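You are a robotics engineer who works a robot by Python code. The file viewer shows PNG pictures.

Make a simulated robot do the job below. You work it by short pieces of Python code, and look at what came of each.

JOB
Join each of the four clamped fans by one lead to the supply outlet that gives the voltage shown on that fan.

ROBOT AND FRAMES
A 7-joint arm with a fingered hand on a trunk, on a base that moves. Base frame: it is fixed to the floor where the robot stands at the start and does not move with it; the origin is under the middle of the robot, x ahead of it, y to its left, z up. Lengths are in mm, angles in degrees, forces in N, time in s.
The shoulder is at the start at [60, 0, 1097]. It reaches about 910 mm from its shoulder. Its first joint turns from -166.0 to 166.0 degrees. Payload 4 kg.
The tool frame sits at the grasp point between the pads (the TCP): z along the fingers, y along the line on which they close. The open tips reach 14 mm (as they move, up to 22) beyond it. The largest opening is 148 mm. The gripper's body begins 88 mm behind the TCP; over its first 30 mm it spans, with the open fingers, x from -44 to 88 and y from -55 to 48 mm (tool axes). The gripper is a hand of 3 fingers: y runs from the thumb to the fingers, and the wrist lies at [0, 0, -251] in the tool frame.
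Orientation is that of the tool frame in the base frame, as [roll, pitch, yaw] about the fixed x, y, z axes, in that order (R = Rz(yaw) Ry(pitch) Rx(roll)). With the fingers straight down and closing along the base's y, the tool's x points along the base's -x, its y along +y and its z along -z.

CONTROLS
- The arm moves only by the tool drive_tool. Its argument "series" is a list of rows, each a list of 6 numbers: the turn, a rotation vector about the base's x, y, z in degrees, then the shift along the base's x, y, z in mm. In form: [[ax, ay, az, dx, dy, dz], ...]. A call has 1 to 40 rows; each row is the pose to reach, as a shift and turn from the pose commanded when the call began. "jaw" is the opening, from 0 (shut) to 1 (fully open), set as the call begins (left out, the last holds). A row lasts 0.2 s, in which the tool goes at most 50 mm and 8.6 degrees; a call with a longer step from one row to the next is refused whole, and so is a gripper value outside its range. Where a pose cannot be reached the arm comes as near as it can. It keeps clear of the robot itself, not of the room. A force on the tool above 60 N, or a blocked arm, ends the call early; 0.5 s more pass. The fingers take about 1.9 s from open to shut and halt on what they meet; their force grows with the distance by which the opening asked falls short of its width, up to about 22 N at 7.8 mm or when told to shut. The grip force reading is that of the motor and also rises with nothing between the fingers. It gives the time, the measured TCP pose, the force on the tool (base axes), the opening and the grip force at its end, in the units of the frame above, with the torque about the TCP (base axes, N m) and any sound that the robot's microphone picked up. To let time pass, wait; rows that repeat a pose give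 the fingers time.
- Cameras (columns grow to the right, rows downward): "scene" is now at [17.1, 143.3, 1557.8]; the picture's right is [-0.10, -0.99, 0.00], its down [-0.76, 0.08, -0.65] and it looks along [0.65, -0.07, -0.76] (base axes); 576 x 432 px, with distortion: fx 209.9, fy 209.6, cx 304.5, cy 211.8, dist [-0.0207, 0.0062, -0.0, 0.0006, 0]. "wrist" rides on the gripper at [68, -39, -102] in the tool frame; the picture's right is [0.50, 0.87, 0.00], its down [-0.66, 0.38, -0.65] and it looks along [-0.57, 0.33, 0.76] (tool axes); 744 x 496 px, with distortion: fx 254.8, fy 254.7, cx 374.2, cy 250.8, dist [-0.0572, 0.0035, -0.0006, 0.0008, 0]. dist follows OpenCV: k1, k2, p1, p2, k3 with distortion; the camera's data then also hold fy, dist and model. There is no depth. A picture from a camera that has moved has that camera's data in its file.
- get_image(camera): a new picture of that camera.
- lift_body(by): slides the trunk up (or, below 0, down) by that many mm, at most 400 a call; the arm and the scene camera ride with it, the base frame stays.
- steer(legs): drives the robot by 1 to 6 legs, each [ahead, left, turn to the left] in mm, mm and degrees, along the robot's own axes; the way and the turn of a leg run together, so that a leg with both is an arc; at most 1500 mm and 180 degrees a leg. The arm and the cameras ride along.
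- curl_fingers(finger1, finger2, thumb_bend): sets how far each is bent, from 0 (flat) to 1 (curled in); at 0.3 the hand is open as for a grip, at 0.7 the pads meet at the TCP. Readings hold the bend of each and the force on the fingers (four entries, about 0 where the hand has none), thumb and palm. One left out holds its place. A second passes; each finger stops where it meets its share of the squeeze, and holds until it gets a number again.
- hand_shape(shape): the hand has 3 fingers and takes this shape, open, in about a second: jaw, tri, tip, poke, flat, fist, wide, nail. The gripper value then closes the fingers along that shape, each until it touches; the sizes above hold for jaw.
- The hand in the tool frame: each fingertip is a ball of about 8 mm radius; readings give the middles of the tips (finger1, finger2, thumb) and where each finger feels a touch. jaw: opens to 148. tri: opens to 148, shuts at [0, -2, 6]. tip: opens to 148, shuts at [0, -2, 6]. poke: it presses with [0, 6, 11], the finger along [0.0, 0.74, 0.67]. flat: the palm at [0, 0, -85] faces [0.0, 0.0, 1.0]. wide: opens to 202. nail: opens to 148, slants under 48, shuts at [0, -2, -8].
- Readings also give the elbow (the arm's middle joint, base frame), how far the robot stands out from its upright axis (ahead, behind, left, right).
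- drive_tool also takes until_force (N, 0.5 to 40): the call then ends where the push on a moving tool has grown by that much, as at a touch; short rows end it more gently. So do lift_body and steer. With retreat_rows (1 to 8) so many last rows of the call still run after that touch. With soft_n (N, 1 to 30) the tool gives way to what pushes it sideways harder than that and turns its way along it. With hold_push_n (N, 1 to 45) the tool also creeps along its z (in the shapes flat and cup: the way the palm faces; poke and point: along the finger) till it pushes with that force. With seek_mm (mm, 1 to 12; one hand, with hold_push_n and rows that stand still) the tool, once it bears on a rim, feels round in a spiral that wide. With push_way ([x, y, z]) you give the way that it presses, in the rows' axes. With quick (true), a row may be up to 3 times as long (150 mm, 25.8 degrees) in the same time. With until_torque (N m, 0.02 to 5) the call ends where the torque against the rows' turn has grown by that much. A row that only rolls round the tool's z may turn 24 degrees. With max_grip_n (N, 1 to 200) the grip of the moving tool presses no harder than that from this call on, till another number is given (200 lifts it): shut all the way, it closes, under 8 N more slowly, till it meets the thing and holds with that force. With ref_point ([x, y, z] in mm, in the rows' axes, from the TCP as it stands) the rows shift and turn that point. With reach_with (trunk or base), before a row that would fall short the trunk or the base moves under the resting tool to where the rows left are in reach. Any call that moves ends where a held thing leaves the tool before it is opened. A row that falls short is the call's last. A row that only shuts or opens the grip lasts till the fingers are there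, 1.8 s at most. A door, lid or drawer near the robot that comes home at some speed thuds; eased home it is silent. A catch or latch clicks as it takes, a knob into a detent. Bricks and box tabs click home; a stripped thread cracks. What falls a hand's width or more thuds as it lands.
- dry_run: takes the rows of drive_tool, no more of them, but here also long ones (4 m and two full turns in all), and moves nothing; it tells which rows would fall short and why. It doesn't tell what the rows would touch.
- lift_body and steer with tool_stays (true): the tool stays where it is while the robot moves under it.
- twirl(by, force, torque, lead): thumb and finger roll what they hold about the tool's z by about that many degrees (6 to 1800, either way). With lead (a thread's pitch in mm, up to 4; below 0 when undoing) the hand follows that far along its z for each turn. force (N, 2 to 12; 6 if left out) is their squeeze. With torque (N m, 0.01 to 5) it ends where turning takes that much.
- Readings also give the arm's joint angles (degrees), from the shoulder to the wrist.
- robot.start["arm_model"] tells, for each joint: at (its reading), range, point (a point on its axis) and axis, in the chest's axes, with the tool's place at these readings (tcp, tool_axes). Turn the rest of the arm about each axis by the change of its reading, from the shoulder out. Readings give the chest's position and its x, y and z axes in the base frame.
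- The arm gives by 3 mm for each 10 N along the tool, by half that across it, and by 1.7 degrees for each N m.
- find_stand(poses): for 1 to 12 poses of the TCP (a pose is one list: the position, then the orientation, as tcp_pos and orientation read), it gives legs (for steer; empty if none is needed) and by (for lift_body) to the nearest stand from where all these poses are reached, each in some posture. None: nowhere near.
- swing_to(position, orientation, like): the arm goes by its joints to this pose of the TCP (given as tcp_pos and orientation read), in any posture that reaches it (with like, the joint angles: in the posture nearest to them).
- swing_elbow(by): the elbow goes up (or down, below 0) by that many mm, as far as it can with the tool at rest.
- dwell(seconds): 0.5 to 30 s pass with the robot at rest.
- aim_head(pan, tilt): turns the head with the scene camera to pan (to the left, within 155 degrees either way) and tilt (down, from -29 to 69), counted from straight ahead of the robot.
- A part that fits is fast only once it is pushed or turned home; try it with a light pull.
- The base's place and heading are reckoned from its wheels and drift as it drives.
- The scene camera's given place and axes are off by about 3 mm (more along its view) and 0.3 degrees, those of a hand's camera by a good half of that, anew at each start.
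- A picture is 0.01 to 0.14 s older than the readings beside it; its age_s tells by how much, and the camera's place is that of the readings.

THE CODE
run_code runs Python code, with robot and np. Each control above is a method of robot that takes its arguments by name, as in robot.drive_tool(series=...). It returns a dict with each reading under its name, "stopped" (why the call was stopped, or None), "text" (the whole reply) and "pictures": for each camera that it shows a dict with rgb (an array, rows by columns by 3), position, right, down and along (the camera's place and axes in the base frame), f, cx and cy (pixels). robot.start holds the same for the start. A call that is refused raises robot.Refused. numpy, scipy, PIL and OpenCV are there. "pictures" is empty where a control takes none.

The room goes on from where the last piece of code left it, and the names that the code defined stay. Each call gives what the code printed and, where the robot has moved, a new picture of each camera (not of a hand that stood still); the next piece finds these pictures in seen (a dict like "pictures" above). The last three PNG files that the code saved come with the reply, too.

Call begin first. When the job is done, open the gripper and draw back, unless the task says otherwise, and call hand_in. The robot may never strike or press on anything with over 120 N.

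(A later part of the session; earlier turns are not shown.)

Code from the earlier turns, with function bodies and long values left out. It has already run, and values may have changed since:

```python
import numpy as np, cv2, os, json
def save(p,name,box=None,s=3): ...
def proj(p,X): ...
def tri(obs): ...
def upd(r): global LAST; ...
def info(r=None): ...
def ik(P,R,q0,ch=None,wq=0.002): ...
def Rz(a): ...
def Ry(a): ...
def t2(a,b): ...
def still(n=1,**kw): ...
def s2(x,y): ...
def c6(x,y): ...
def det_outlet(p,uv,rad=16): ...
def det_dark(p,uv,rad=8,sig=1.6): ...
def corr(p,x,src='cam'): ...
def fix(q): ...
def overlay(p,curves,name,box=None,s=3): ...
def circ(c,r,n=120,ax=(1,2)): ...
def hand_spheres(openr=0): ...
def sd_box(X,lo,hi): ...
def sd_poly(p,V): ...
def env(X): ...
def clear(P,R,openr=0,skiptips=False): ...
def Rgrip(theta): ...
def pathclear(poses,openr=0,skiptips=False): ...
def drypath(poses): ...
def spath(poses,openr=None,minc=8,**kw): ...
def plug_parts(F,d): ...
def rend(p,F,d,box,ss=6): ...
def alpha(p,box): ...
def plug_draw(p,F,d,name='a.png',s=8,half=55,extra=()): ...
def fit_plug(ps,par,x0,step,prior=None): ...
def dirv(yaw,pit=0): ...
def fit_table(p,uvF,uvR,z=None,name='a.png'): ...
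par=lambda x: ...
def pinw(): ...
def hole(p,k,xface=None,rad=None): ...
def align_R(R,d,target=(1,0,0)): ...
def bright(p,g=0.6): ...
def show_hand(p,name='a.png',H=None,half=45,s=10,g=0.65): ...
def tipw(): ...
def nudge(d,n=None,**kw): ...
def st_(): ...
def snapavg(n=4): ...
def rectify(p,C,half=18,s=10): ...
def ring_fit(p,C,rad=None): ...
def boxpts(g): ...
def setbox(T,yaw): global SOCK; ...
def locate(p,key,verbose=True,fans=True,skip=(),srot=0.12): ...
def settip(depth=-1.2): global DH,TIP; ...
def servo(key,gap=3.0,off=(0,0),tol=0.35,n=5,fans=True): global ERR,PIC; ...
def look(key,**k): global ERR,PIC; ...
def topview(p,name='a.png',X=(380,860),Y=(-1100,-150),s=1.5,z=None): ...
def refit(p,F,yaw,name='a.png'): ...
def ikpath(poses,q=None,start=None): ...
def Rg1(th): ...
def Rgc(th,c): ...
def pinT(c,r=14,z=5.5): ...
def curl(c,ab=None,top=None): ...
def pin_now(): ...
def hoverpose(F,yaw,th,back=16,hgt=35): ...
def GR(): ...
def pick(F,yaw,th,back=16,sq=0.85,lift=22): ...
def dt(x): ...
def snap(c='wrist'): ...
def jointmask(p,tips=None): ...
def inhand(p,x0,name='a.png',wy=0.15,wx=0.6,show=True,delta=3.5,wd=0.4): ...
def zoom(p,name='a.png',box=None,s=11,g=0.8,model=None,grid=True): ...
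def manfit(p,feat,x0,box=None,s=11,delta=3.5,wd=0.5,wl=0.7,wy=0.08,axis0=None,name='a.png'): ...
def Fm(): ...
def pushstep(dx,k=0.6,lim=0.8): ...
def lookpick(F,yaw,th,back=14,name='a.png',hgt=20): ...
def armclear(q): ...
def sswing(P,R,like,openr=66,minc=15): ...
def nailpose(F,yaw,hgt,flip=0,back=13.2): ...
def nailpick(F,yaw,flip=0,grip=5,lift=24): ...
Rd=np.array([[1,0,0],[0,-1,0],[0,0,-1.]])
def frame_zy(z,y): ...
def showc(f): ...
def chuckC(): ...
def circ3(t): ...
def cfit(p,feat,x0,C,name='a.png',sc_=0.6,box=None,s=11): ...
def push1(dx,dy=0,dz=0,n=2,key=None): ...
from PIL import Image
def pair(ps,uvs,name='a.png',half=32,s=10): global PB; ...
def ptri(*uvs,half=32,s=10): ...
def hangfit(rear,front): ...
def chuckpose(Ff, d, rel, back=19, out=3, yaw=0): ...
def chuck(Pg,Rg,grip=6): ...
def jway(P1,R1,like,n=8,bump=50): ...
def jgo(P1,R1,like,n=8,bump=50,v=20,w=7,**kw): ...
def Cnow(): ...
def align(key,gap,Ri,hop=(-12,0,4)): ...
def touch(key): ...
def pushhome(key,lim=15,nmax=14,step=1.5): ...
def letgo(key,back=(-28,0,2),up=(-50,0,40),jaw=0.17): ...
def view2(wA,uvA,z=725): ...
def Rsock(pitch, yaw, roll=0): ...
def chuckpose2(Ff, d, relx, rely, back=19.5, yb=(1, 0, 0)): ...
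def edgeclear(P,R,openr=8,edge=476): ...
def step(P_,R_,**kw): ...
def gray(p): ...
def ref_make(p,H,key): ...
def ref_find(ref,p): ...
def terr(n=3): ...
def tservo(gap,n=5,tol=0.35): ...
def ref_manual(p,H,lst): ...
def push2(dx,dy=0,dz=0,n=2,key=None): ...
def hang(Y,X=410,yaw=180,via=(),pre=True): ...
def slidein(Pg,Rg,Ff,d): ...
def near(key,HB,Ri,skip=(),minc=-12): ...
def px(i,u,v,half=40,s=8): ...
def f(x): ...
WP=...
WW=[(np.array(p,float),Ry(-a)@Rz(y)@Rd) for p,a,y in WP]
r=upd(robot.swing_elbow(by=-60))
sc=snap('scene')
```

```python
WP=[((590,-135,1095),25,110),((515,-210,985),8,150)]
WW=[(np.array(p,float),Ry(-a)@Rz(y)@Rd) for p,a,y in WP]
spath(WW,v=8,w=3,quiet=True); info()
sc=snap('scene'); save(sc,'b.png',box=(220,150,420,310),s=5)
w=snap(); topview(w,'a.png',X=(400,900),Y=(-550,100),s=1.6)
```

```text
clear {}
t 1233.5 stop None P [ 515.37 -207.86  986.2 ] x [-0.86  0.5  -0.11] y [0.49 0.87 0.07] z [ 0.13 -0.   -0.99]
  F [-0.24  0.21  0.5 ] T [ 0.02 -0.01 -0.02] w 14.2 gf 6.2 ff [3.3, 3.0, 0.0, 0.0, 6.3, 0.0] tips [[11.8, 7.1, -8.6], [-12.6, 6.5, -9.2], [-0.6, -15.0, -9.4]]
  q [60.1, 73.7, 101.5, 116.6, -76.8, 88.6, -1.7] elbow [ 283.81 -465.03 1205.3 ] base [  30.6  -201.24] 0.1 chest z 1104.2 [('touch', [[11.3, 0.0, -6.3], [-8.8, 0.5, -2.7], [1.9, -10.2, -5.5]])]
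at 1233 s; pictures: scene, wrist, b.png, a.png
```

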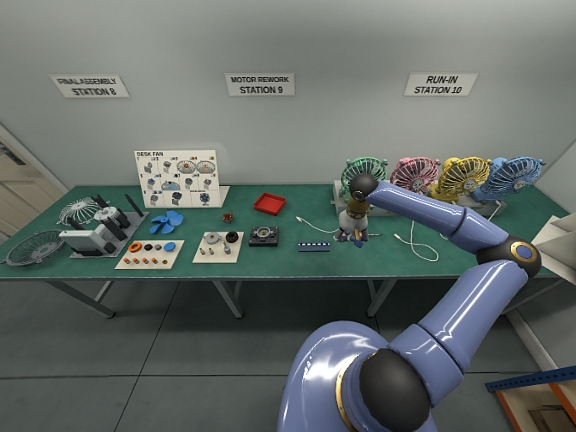

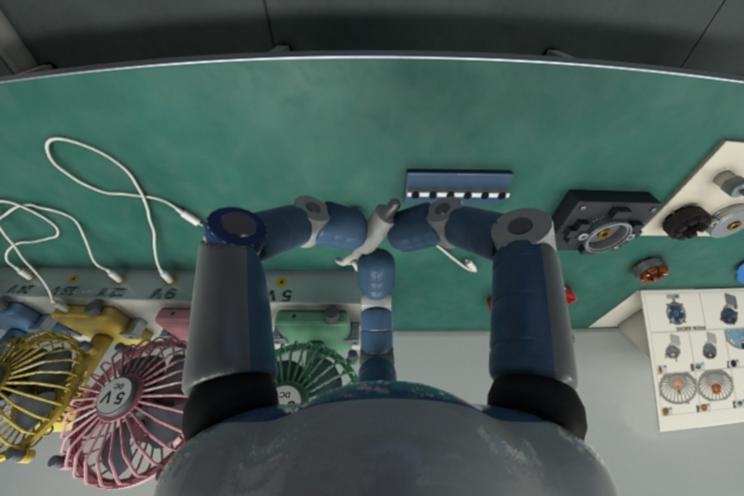

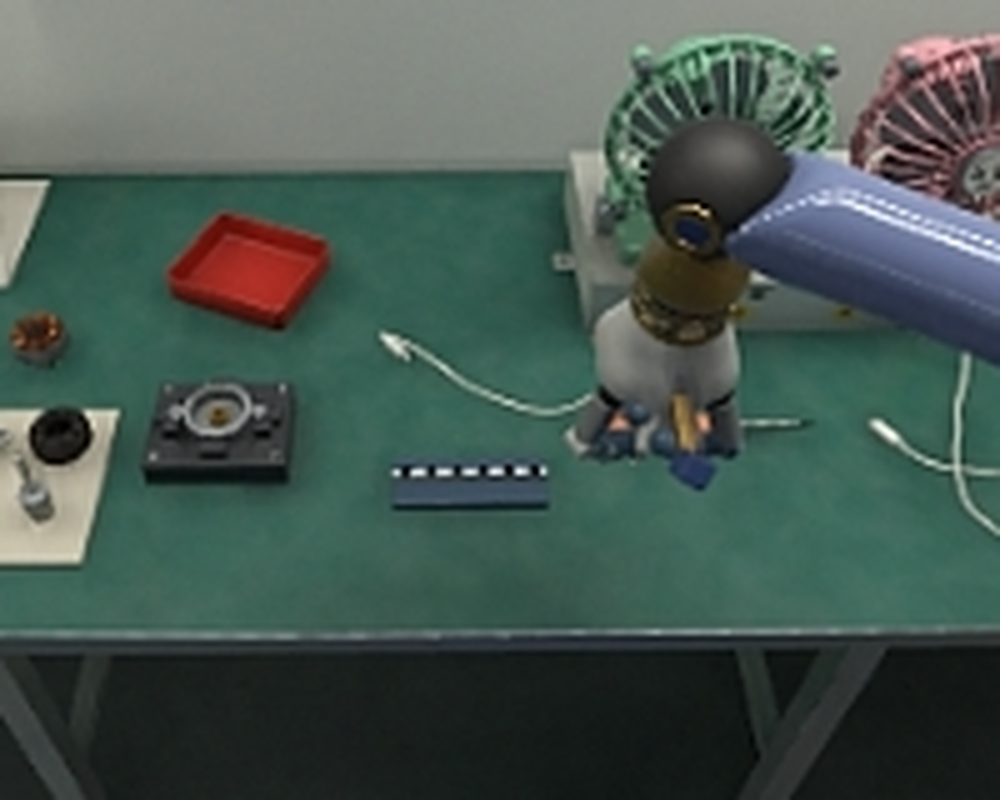

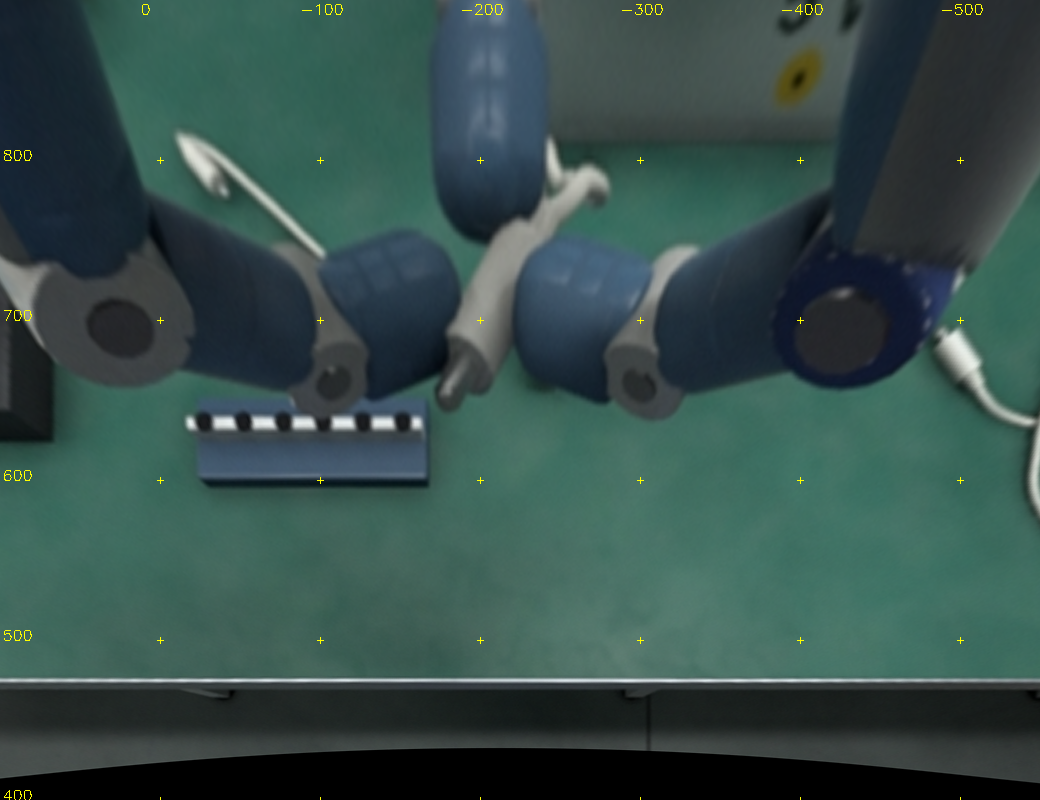

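```python
wA=hang(-290,X=418,yaw=180,via=[(np.array([480,-255,890.]),Rz(175)@Rd)],pre=False)
save(wA,'a.png',s=2)
sc=snap('scene'); save(sc,'b.png',box=(220,150,420,310),s=5)
```

```text
clear {'bench': 28.2}
t 1240.1 stop None P [ 419.18 -290.12  771.7 ] x [-1.  0. -0.] y [0. 1. 0.] z [ 0.  0. -1.]
  F [ 1.1  -0.47  0.  ] T [ 0.   -0.02  0.05] w 14.2 gf 6.4 ff [3.0, 3.5, 0.1, 0.0, 6.4, 0.1] tips [[11.8, 7.1, -8.6], [-12.6, 6.5, -9.2], [-0.6, -15.0, -9.4]]
  q [77.3, 91.9, 74.7, 129.6, -101.4, 79.4, -36.4] elbow [ 201.65 -523.05 1087.6 ] base [  30.6  -201.24] 0.1 chest z 1109.4 [('touch', [[11.1, 0.3, -5.5], [-9.1, 0.2, -2.9], [1.0, -9.8, -3.7]])]
at 1248 s; pictures: scene, wrist, a.png, b.png
```

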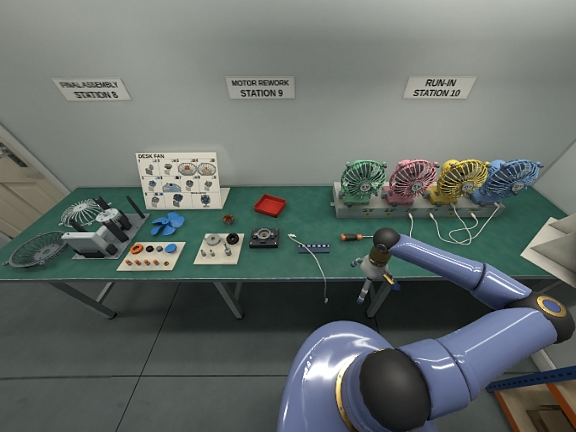

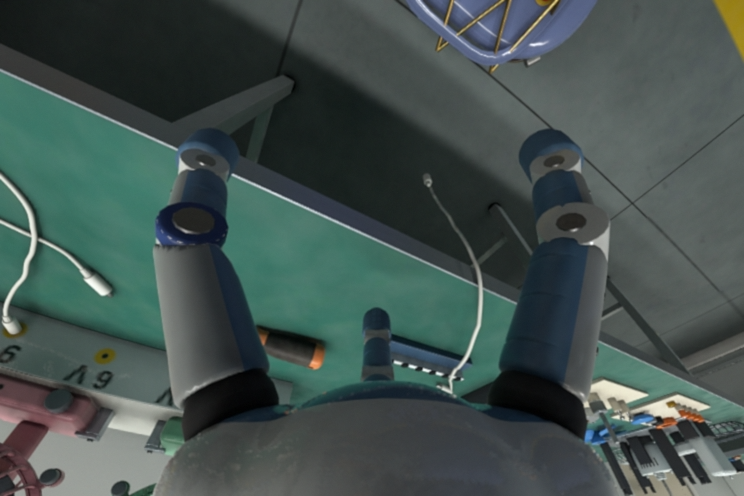

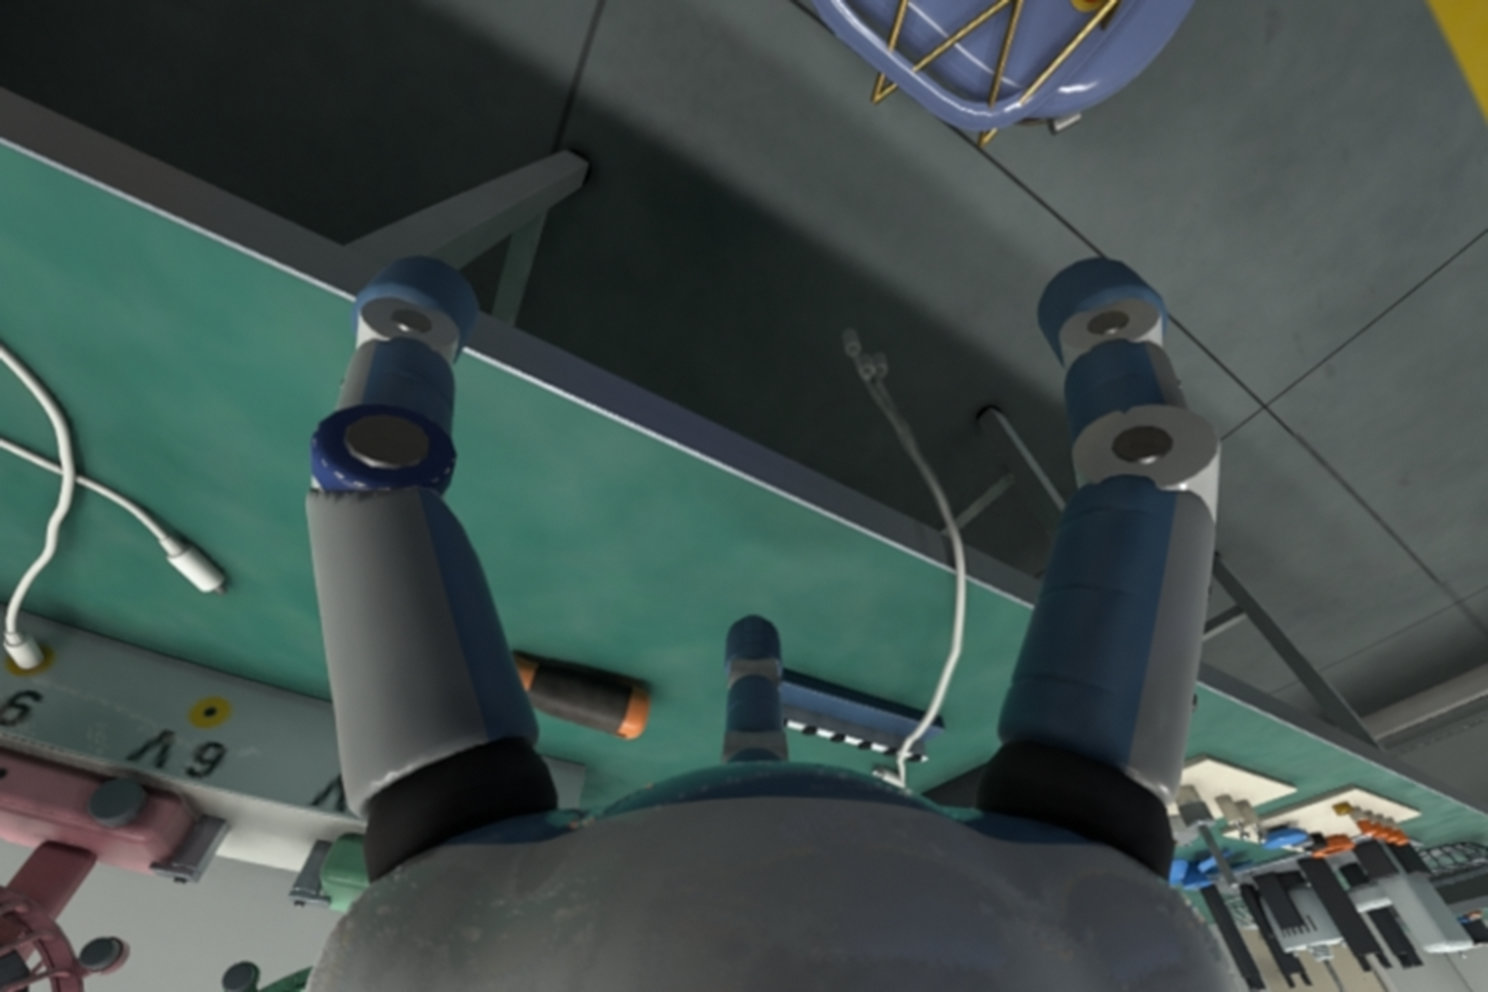

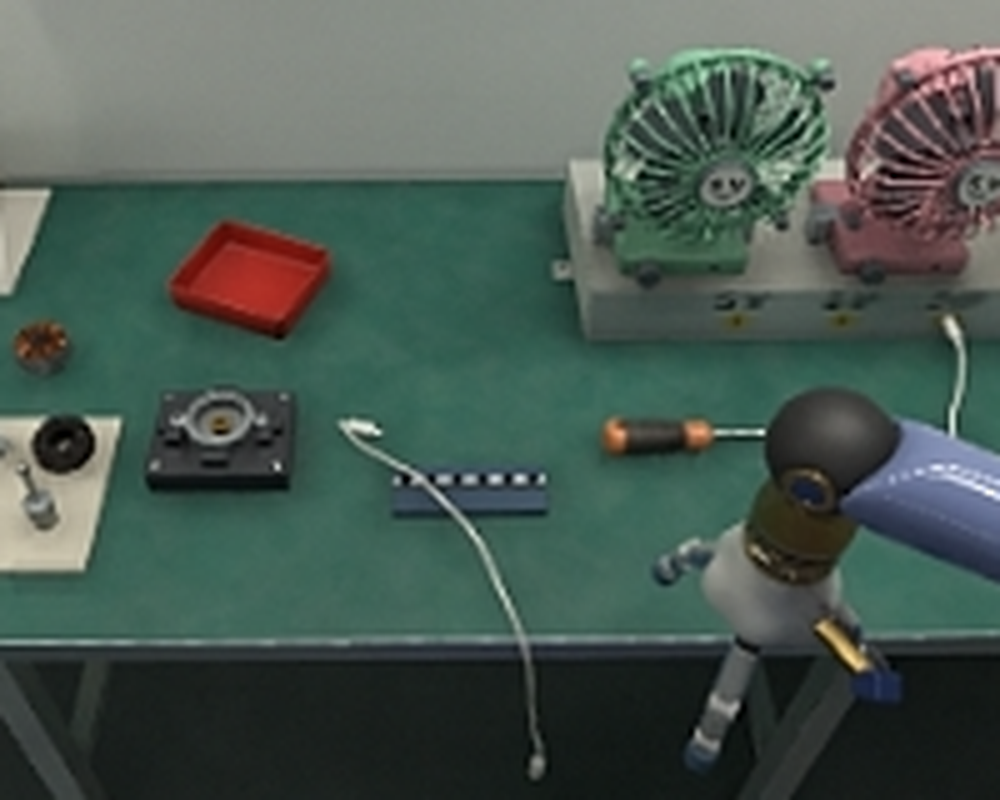

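```python
sc1=snap('scene'); w1=snap()
upd(robot.dwell(seconds=0.5))
sc2=snap('scene'); w2=snap()
a=topview(sc1,None,X=(380,850),Y=(-300,120),s=1.6); b=topview(sc2,None,X=(380,850),Y=(-300,120),s=1.6)
Image.fromarray(np.hstack([a,b])).save('a.png')
Image.fromarray(np.hstack([w1['rgb'][130:420,380:520],w2['rgb'][130:420,380:520]])).resize((280*4,290*4),Image.BICUBIC).save('b.png')
```

```text
at 1252 s; pictures: scene, wrist, a.png, b.png
```

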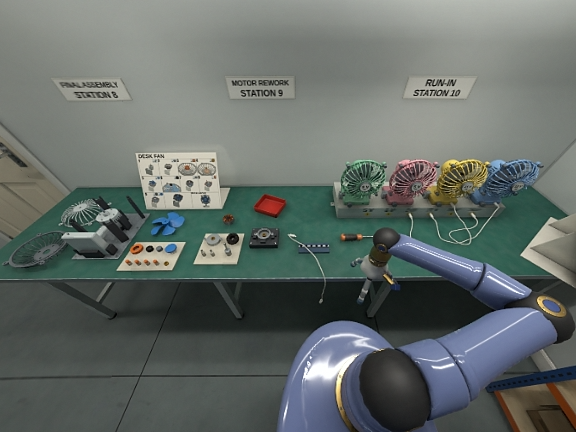

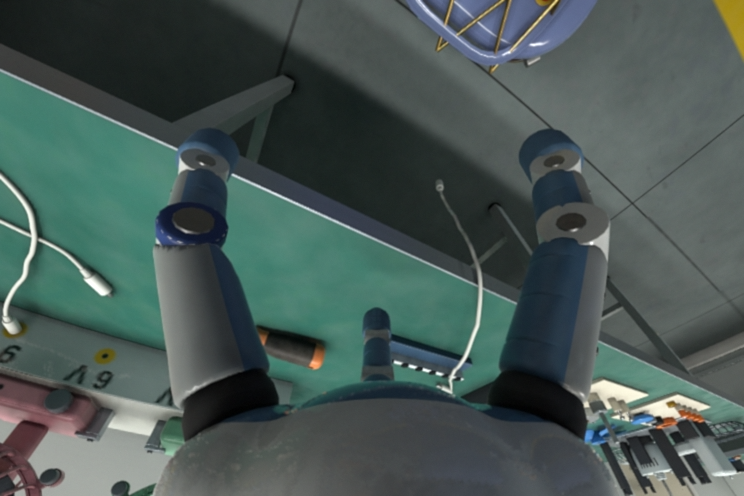

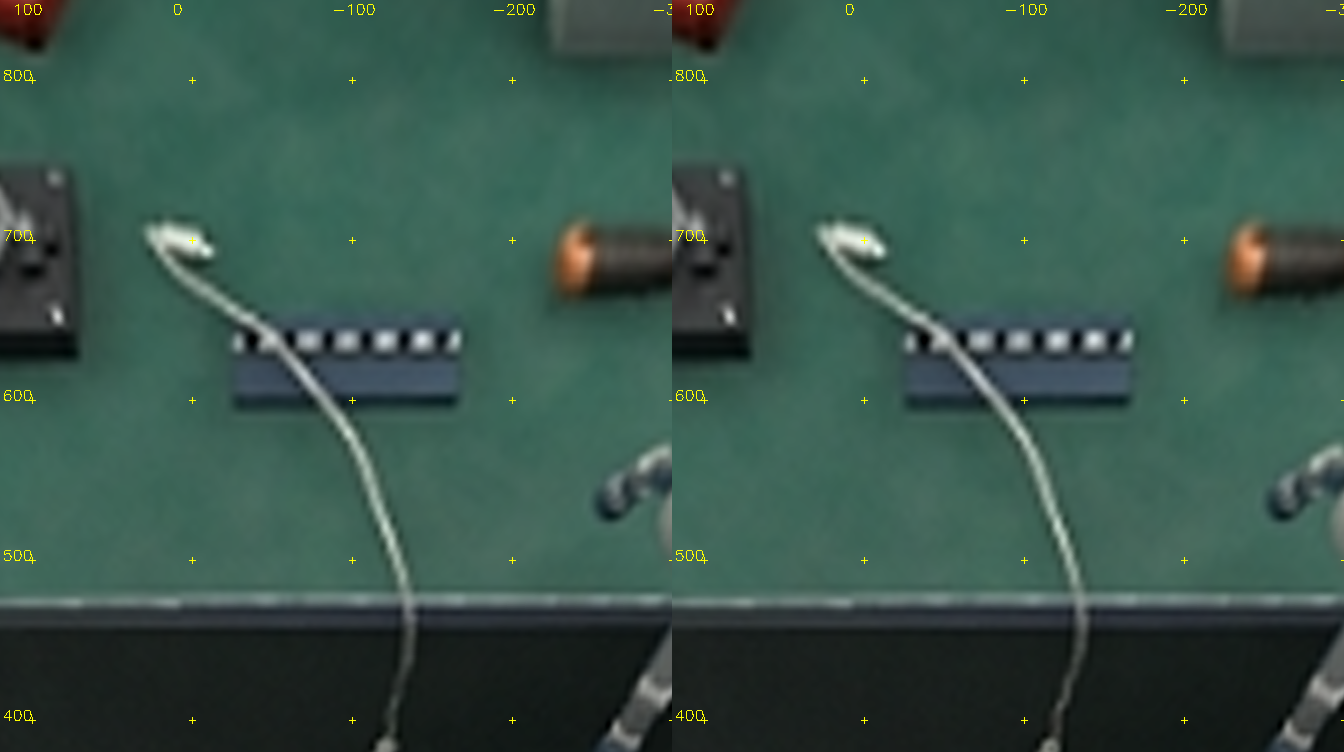

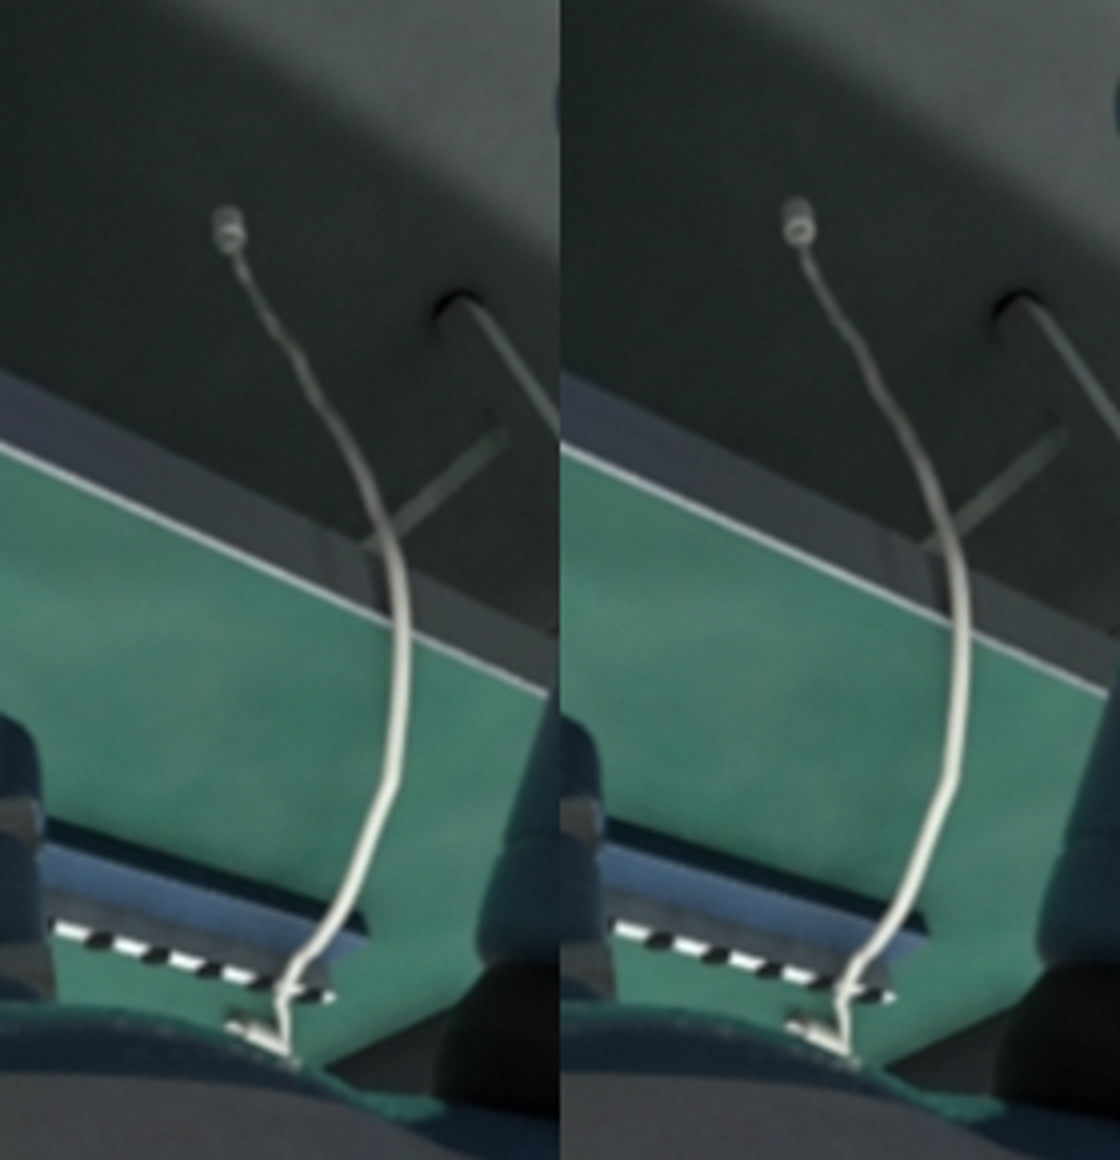

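```python
upd(robot.dwell(seconds=6))
wA=snapavg(3); sc=snap('scene')
save(wA,'a.png',box=(405,150,475,220),s=10); save(sc,'b.png',box=(295,275,345,325),s=14)
```

```text
at 1258 s; pictures: scene, wrist, a.png, b.png
```

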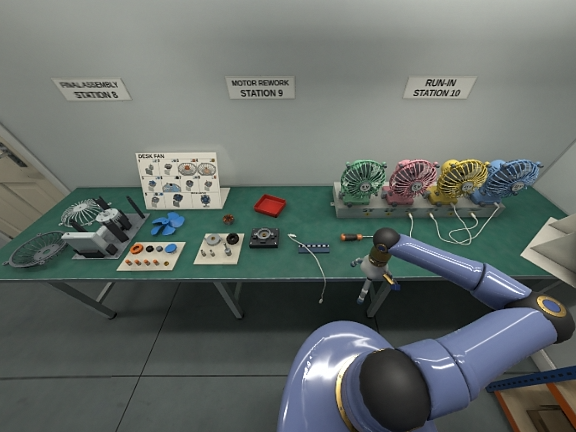

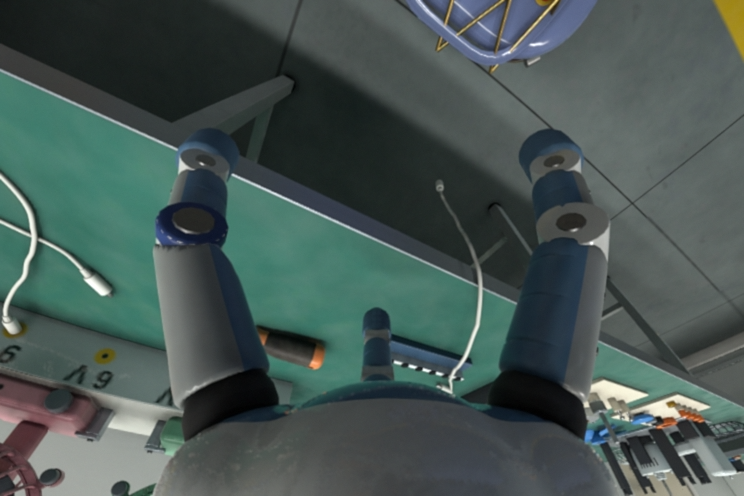

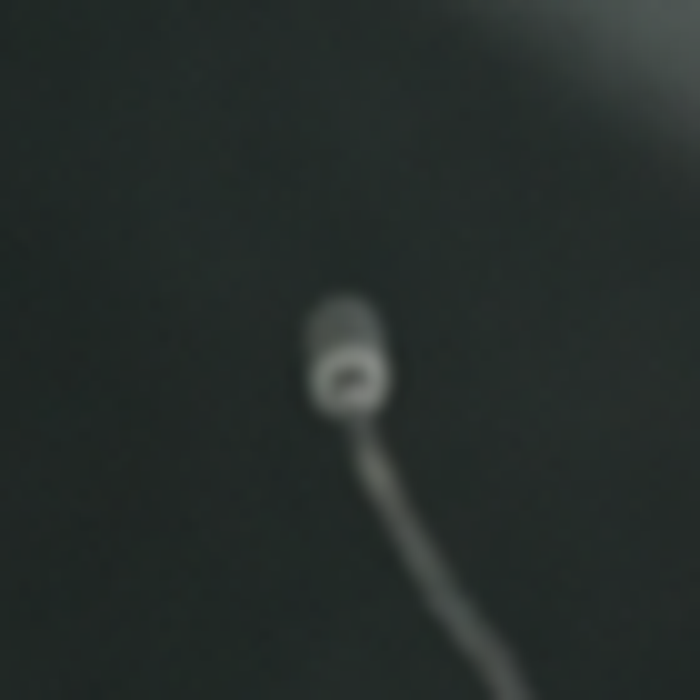

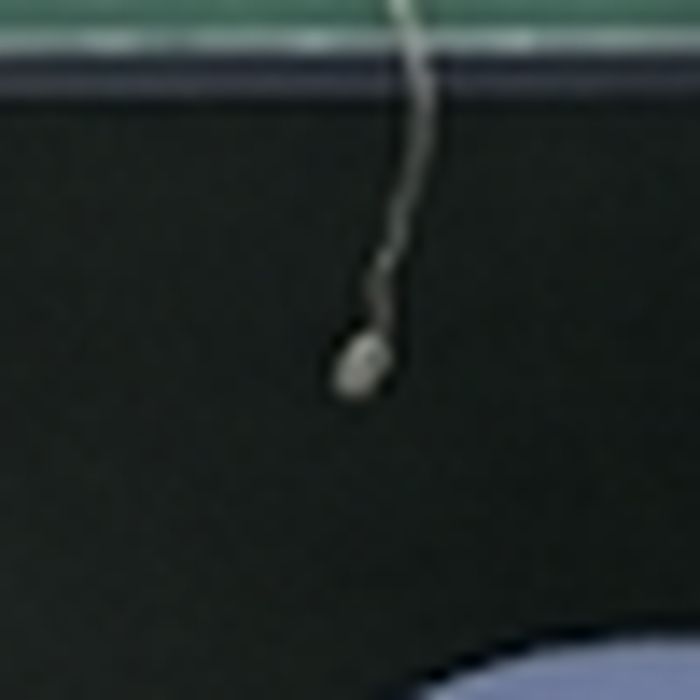

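```python
Xr,e=tri([(wA,439.4,187.4),(sc,320.8,299.9)]); print(Xr,e)
still(4,jaw=0.3,max_grip_n=200)
Rv=Ry(-15)@Rz(90)@Rd
Pv=np.array([Xr[0]-70,Xr[1],Xr[2]+90])
WW=[(np.array([400,-230,830.]),Rz(135)@Rd),(np.array([385,Xr[1],760.]),Rv),(Pv,Rv)]
print(drypath(WW)); ikpath(WW); print(edgeclear(Pv,Rv))
```

```text
[ 474.33 -133.83  556.19] [0.6 0.6]
every row is in reach
[ 400. -230.  830.] [ 71.  90.  82. 137. -95.  85.  21.] 0.0 elbow [ 237. -510. 1114.]
[ 385.   -133.83  760.  ] [  60.  111.   69.  146. -134.   95.   86.] 0.0 elbow [ 275. -456.  985.]
[ 404.33 -133.83  646.19] [  60.  116.   54.  130. -148.   81.   83.] 0.0 elbow [ 263. -444.  951.]
(59.4, array([   0.,    0., -115.,   42.]))
at 1261 s; pictures: scene, wrist
```

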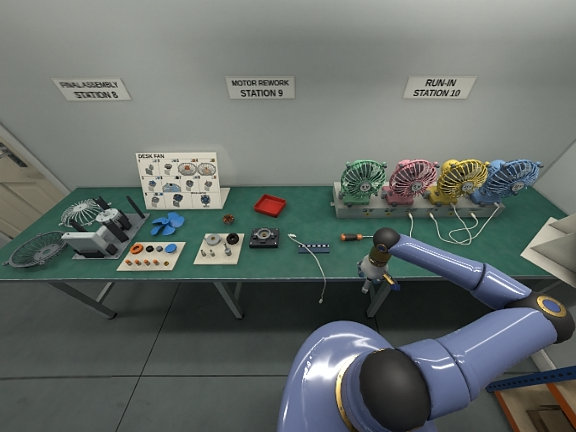

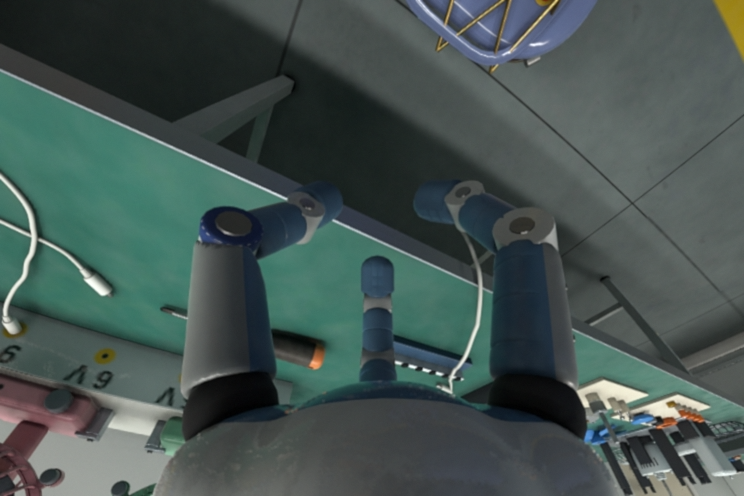

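```python
spath([(np.array([440,-300,920.]),Rz(135)@Rd),(np.array([440,-310,930.]),Rz(90)@Rd)],v=15,w=7,quiet=True)
r=upd(robot.swing_elbow(by=200)); info()
r=upd(robot.steer(legs=[[-25,175,0]],until_force=30)); print(r['stopped']); info()
WW=[(np.array([390,Xr[1],790.]),Rv),(Pv,Rv)]
print(drypath(WW)); ikpath(WW)
```

```text
clear {}
t 1265.4 stop None P [ 438.92 -311.91  930.5 ] x [0.   1.   0.01] y [ 1.   -0.   -0.01] z [-0.01  0.01 -1.  ]
  F [ 0.62 -0.59 -0.2 ] T [-0.02  0.01  0.02] w 43.4 gf 0.0 ff [0.0, 0.0, 0.0, 0.0, 0.0, 0.1] tips [[26.2, 15.3, 6.3], [-25.3, 14.9, 6.2], [0.2, -30.6, 6.1]]
  q [64.2, 30.3, 55.4, 125.1, -36.9, 43.3, 16.0] elbow [ 202.58 -359.29 1397.  ] base [  30.47 -201.29] 0.1 chest z 1117.7 []
None
t 1269.6 stop None P [ 414.79 -139.85  931.9 ] x [0. 1. 0.] y [ 1.    0.   -0.01] z [-0.01  0.   -1.  ]
  F [-0.14  0.17 -0.5 ] T [-0.02 -0.01  0.02] w 43.4 gf 0.0 ff [0.0, 0.1, 0.0, 0.1, 0.0, 0.0] tips [[26.2, 15.3, 6.3], [-25.3, 14.9, 6.2], [0.2, -30.6, 6.1]]
  q [64.2, 30.4, 55.5, 125.1, -37.1, 43.4, 16.1] elbow [ 177.51 -189.43 1395.8 ] base [  8.32 -35.29] -0.1 chest z 1118.7 []
every row is in reach
[ 390.   -133.83  790.  ] [  71.   59.   52.  141. -119.   38.   79.] 0.0 elbow [ 192. -307. 1273.]
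[ 404.33 -133.83  646.19] [  66.   85.   40.  125. -140.   44.   82.] 0.0 elbow [ 226. -332. 1120.]
at 1270 s; pictures: scene, wrist
```

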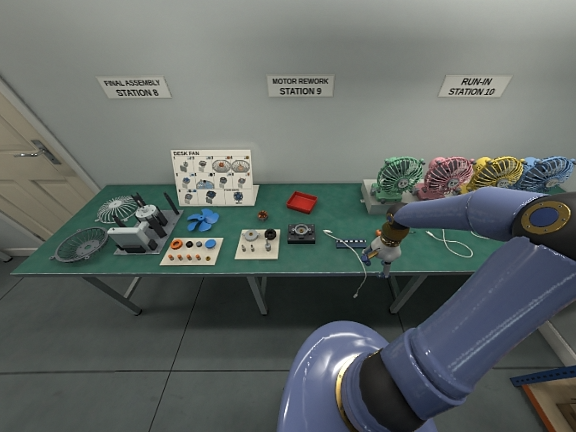

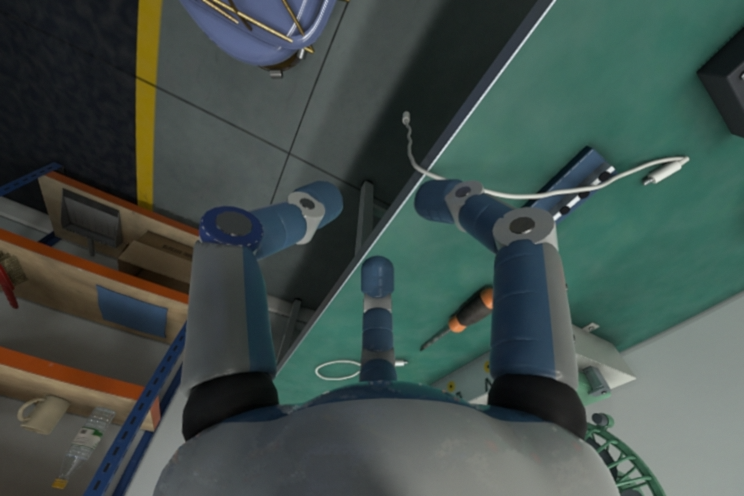

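```python
wA=snapavg(3)
step([400,Xr[1],850],Rz(90)@Rd,v=12,w=4)
step([392,Xr[1],770],Ry(-8)@Rz(90)@Rd,v=10,w=3)
step([400,Xr[1],660],Ry(-15)@Rz(90)@Rd,v=10,w=3)
upd(robot.dwell(seconds=0.5)); wB=snapavg(3)
pair([wA,wB],[proj(wA,Xr),proj(wB,Xr)])
```

```text
[ 399.  -134.6  849.3] [ 52.  38.  40. 130. -51.  30.  28.] elbow [ 227. -199. 1370.] {} 
[ 394.  -133.5  769.6] [  42.   46.   25.  135. -111.   16.   85.] elbow [ 275. -202. 1326.] {} 
[ 398.6 -133.8  659.9] [  57.   75.   32.  128. -147.   36.  100.] elbow [ 270. -301. 1173.] {}
at 1276 s; pictures: scene, wrist, a.png
```

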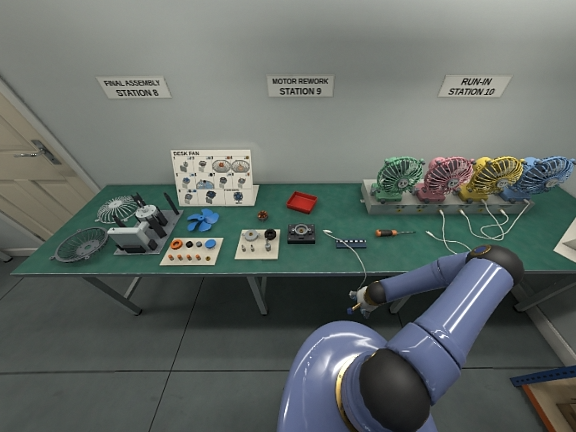

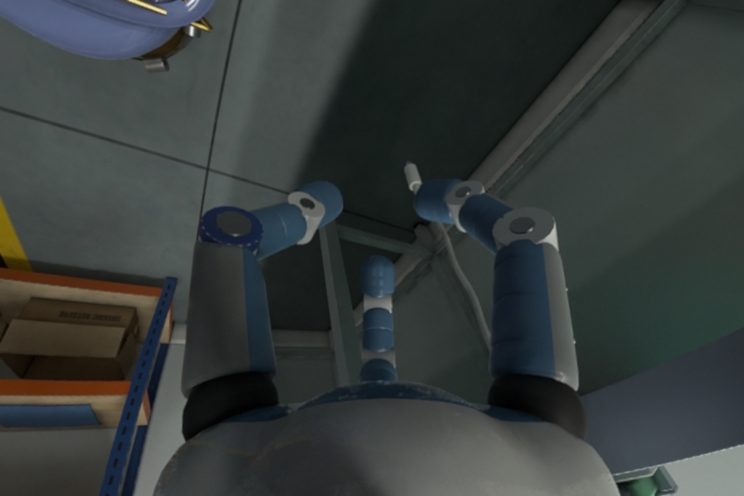

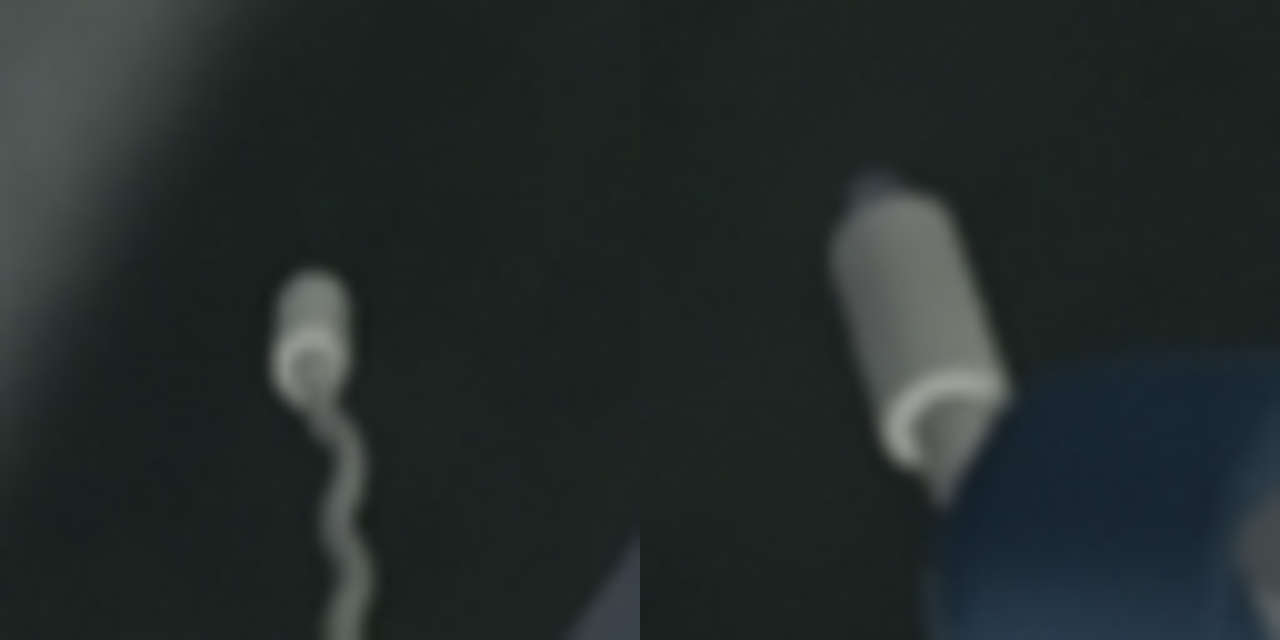

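```python
Ff,d=hangfit([(311,365),(947,420)],[(315,303),(890,240)])
for ry in (28,33,36):
    Pg,Rg=chuckpose2(Ff,d,2,ry,back=18); print(ry,Pg.round(1),Rg[:,2].round(2),edgeclear(Pg,Rg))
    WW=[(Pg+np.array([-45,0,35]),Rg),(Pg+np.array([-28,0,4]),Rg),(Pg,Rg)]
    print(drypath(WW)); ikpath(WW)
```

```text
rear [ 472.81 -139.16  563.64] [0.84 0.84] [1.18 1.18] L 25.014735849062436 d [-0.01  0.21 -0.98] ang 12.150984150296301
28 [ 470.5 -138.3  560.5] [ 0.46  0.15 -0.87] (52.4, array([   0.,    0., -160.,   40.]))
every row is in reach
[ 425.46 -138.28  595.47] [  78.   98.   37.  116. -164.   30.   87.] 0.0 elbow [ 158. -351. 1044.]
[ 442.46 -138.28  564.47] [  75.  102.   37.  108. -164.   28.   87.] 0.0 elbow [ 172. -339. 1019.]
[ 470.46 -138.28  560.47] [  71.  102.   38.  104. -161.   26.   87.] 0.0 elbow [ 198. -330. 1020.]
33 [ 470.  -138.2  560.3] [ 0.54  0.14 -0.83] (66.7, array([   0.,    0., -135.,   42.]))
every row is in reach
[ 425.03 -138.23  595.26] [  91.  108.   41.  116. -164.   34.   71.] 0.0 elbow [  85. -345.  989.]
[ 442.03 -138.23  564.26] [  89.  112.   42.  109. -164.   31.   70.] 0.0 elbow [ 100. -333.  966.]
[ 470.03 -138.23  560.26] [  84.  113.   44.  105. -161.   30.   70.] 0.0 elbow [ 127. -329.  965.]
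36 [ 469.8 -138.2  560.1] [ 0.58  0.14 -0.8 ] (73.9, array([   0.,    0., -135.,   42.]))
every row is in reach
[ 424.78 -138.2   595.11] [ 100.  114.   42.  117. -164.   34.   61.] 0.0 elbow [  44. -329.  957.]
[ 441.78 -138.2   564.11] [  97.  118.   43.  109. -164.   32.   60.] 0.3 elbow [  61. -318.  937.]
[ 469.78 -138.2   560.11] [  90.  118.   46.  105. -163.   31.   62.] 0.0 elbow [  93. -318.  938.]
at 1276 s; pictures: scene, wrist
```

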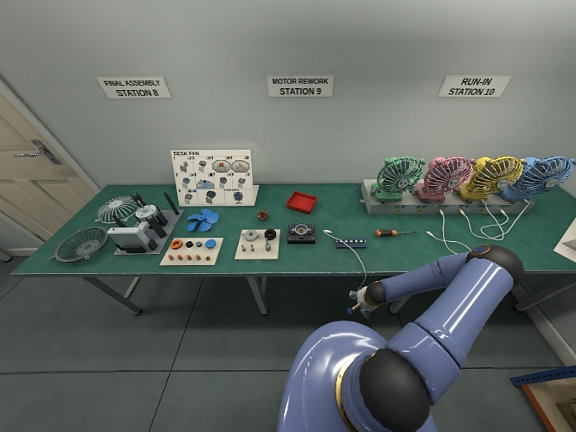

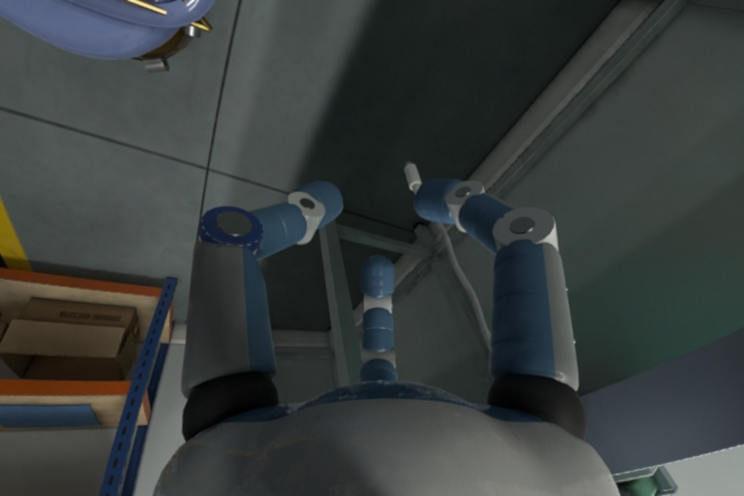

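```python
step([392,Xr[1],770],Ry(-8)@Rz(90)@Rd,v=12,w=3)
step([420,Xr[1],900],Rz(90)@Rd,v=14,w=3)
Pn=np.array([470,-140,900.]); Rn=Ry(-35)@Rz(90)@Rd
for like in ([0,20,-10,140,0,-30,0],[20,30,10,140,20,-30,0]):
    q,e,pp=ik(Pn,Rn,np.array(like,float)); print(q.round(),e,pp[3].round())
```

```text
[ 392.5 -133.8  770.5] [  43.   46.   25.  135. -113.   15.   86.] elbow [ 273. -203. 1327.] {} 
[ 420.6 -134.6  900.1] [ 57.  34.  49. 125. -42.  39.  21.] elbow [ 205. -192. 1383.] {} 
[ 23.  24.  -0. 143. -34. -23.  13.] 0.00024792540420038667 [ 225.  -97. 1412.]
[ 41.  25.  20. 143. -18. -20.  -7.] 0.00020529804428914204 [ 208. -138. 1409.]
at 1281 s; pictures: scene, wrist
```

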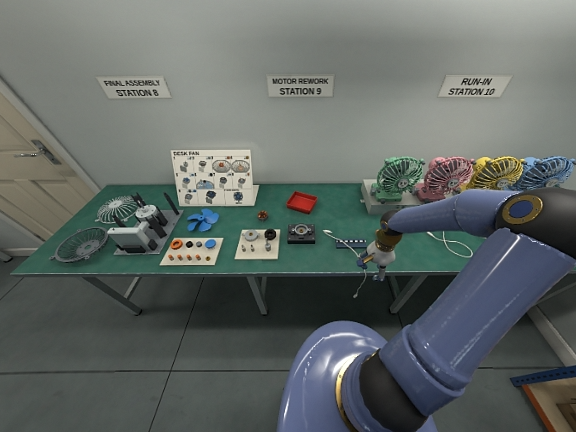

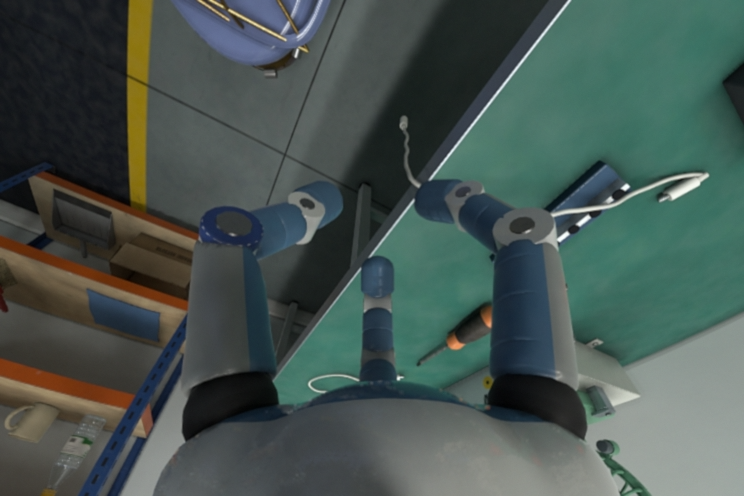

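```python
Pn=np.array([470,-140,890.]); Rn=Ry(-30)@Rz(90)@Rd
sswing(Pn,Rn,np.array([20,24,0,141,-30,-22,10.]),openr=20)
Pg,Rg=chuckpose2(Ff,d,2,34,back=18)
WW=[(np.array([415,-139,830.]),Ry(-18)@Rz(90)@Rd),(np.array([400,-139,750.]),Ry(-18)@Rz(90)@Rd),(np.array([405,-139,660.]),Ry(-25)@Rz(90)@Rd),(Pg+np.array([-45,0,35]),Rg),(Pg+np.array([-28,0,4]),Rg),(Pg,Rg)]
print(drypath(WW)); ikpath(WW)
```

```text
swing [ 26.  25.   5. 140. -36. -15.  15.] 0.0 {}
t 1282.9 stop None P [ 469.57 -139.62  891.3 ] x [0. 1. 0.] y [ 0.87 -0.    0.5 ] z [ 0.5   0.   -0.87]
  F [-0.41  0.06 -0.3 ] T [-0.01 -0.02  0.01] w 43.2 gf 0.0 ff [0.1, 0.0, 0.0, 0.0, 0.0, 0.1] tips [[26.2, 15.3, 6.3], [-25.3, 14.9, 6.2], [0.2, -30.6, 6.1]]
  q [25.4, 24.6, 4.6, 139.7, -36.6, -15.2, 16.1] elbow [ 229.18 -106.02 1411.3 ] base [  8.37 -35.43] -0.1 chest z 1117.8 []
every row is in reach
[ 415. -139.  830.] [ 22.  32.   0. 140. -35. -11.  14.] 0.0 elbow [ 264. -110. 1384.]
[ 400. -139.  750.] [ 15.  49.  -8. 138. -27. -27.   7.] 0.0 elbow [ 336. -109. 1312.]
[ 405. -139.  660.] [ 15.  70.  -8. 131. -20. -46.   1.] 0.0 elbow [ 385. -122. 1201.]
[ 424.94 -138.22  595.21] [ 25.  84.  -6. 117. -33. -55.   7.] 0.0 elbow [ 373. -181. 1115.]
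[ 441.94 -138.22  564.21] [ 25.  89.  -5. 109. -33. -52.   8.] 0.0 elbow [ 374. -177. 1088.]
[ 469.94 -138.22  560.21] [ 24.  89.  -3. 105. -33. -48.  10.] 0.0 elbow [ 376. -172. 1089.]
at 1283 s; pictures: scene, wrist
```

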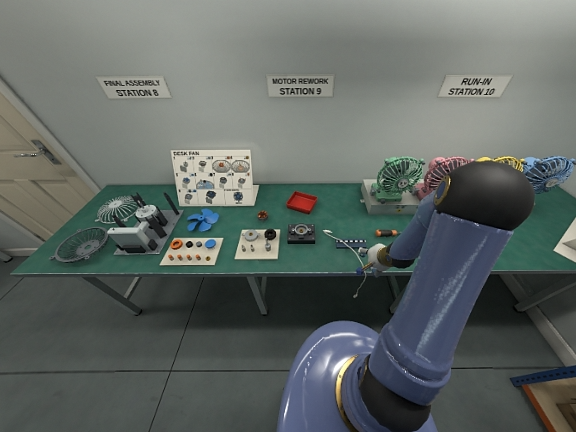

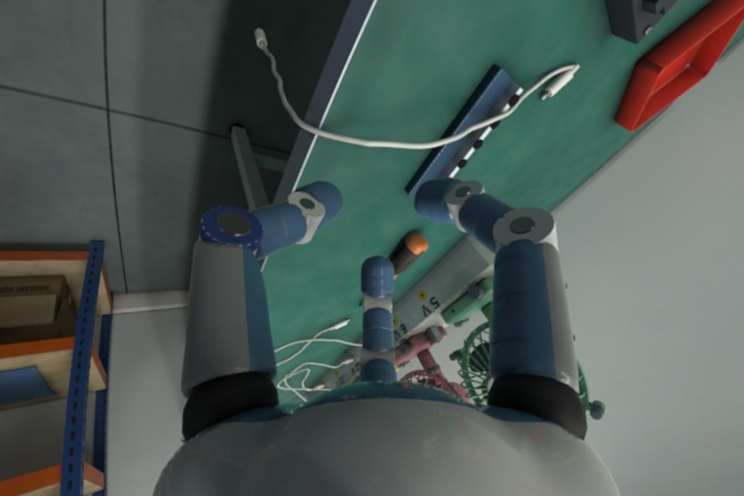

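```python
step([410,-139,830],Ry(-20)@Rz(90)@Rd,v=12,w=3)
step([392,-139,750],Ry(-20)@Rz(90)@Rd,v=10,w=3)
step([400,-150,650],Ry(-25)@Rz(90)@Rd,v=10,w=3)
upd(robot.dwell(seconds=0.5)); wB=snapavg(3)
still(2,jaw=0.25)
step(Pg+np.array([-48,0,30]),Rg,v=8,w=3)
step(Pg+np.array([-30,0,4]),Rg,v=6,w=3)
upd(robot.dwell(seconds=1.0)); wC=snapavg(3)
pair([wB,wC],[proj(wB,Ff-13*d),proj(wC,Ff-13*d)])
plug_draw(wC,Ff,d,'b.png')
```

```text
[ 409.8 -137.7  828.5] [ 21.  32.  -2. 142. -33. -16.  11.] elbow [ 266. -108. 1384.] {} 
[ 393.2 -141.5  747.9] [ 16.  50.  -8. 140. -26. -31.   4.] elbow [ 336. -112. 1307.] {} 
[ 399.7 -148.8  652.6] [ 17.  71.  -8. 130. -21. -46.   0.] elbow [ 383. -135. 1194.] {} 
[ 420.9 -140.2  591.4] [ 28.  85.  -4. 116. -34. -54.   4.] elbow [ 369. -193. 1110.] {} 
[ 441.4 -137.8  561.7] [ 27.  89.  -3. 109. -33. -51.   6.] elbow [ 370. -187. 1088.] {}
at 1296 s; pictures: scene, wrist, a.png, b.png
```

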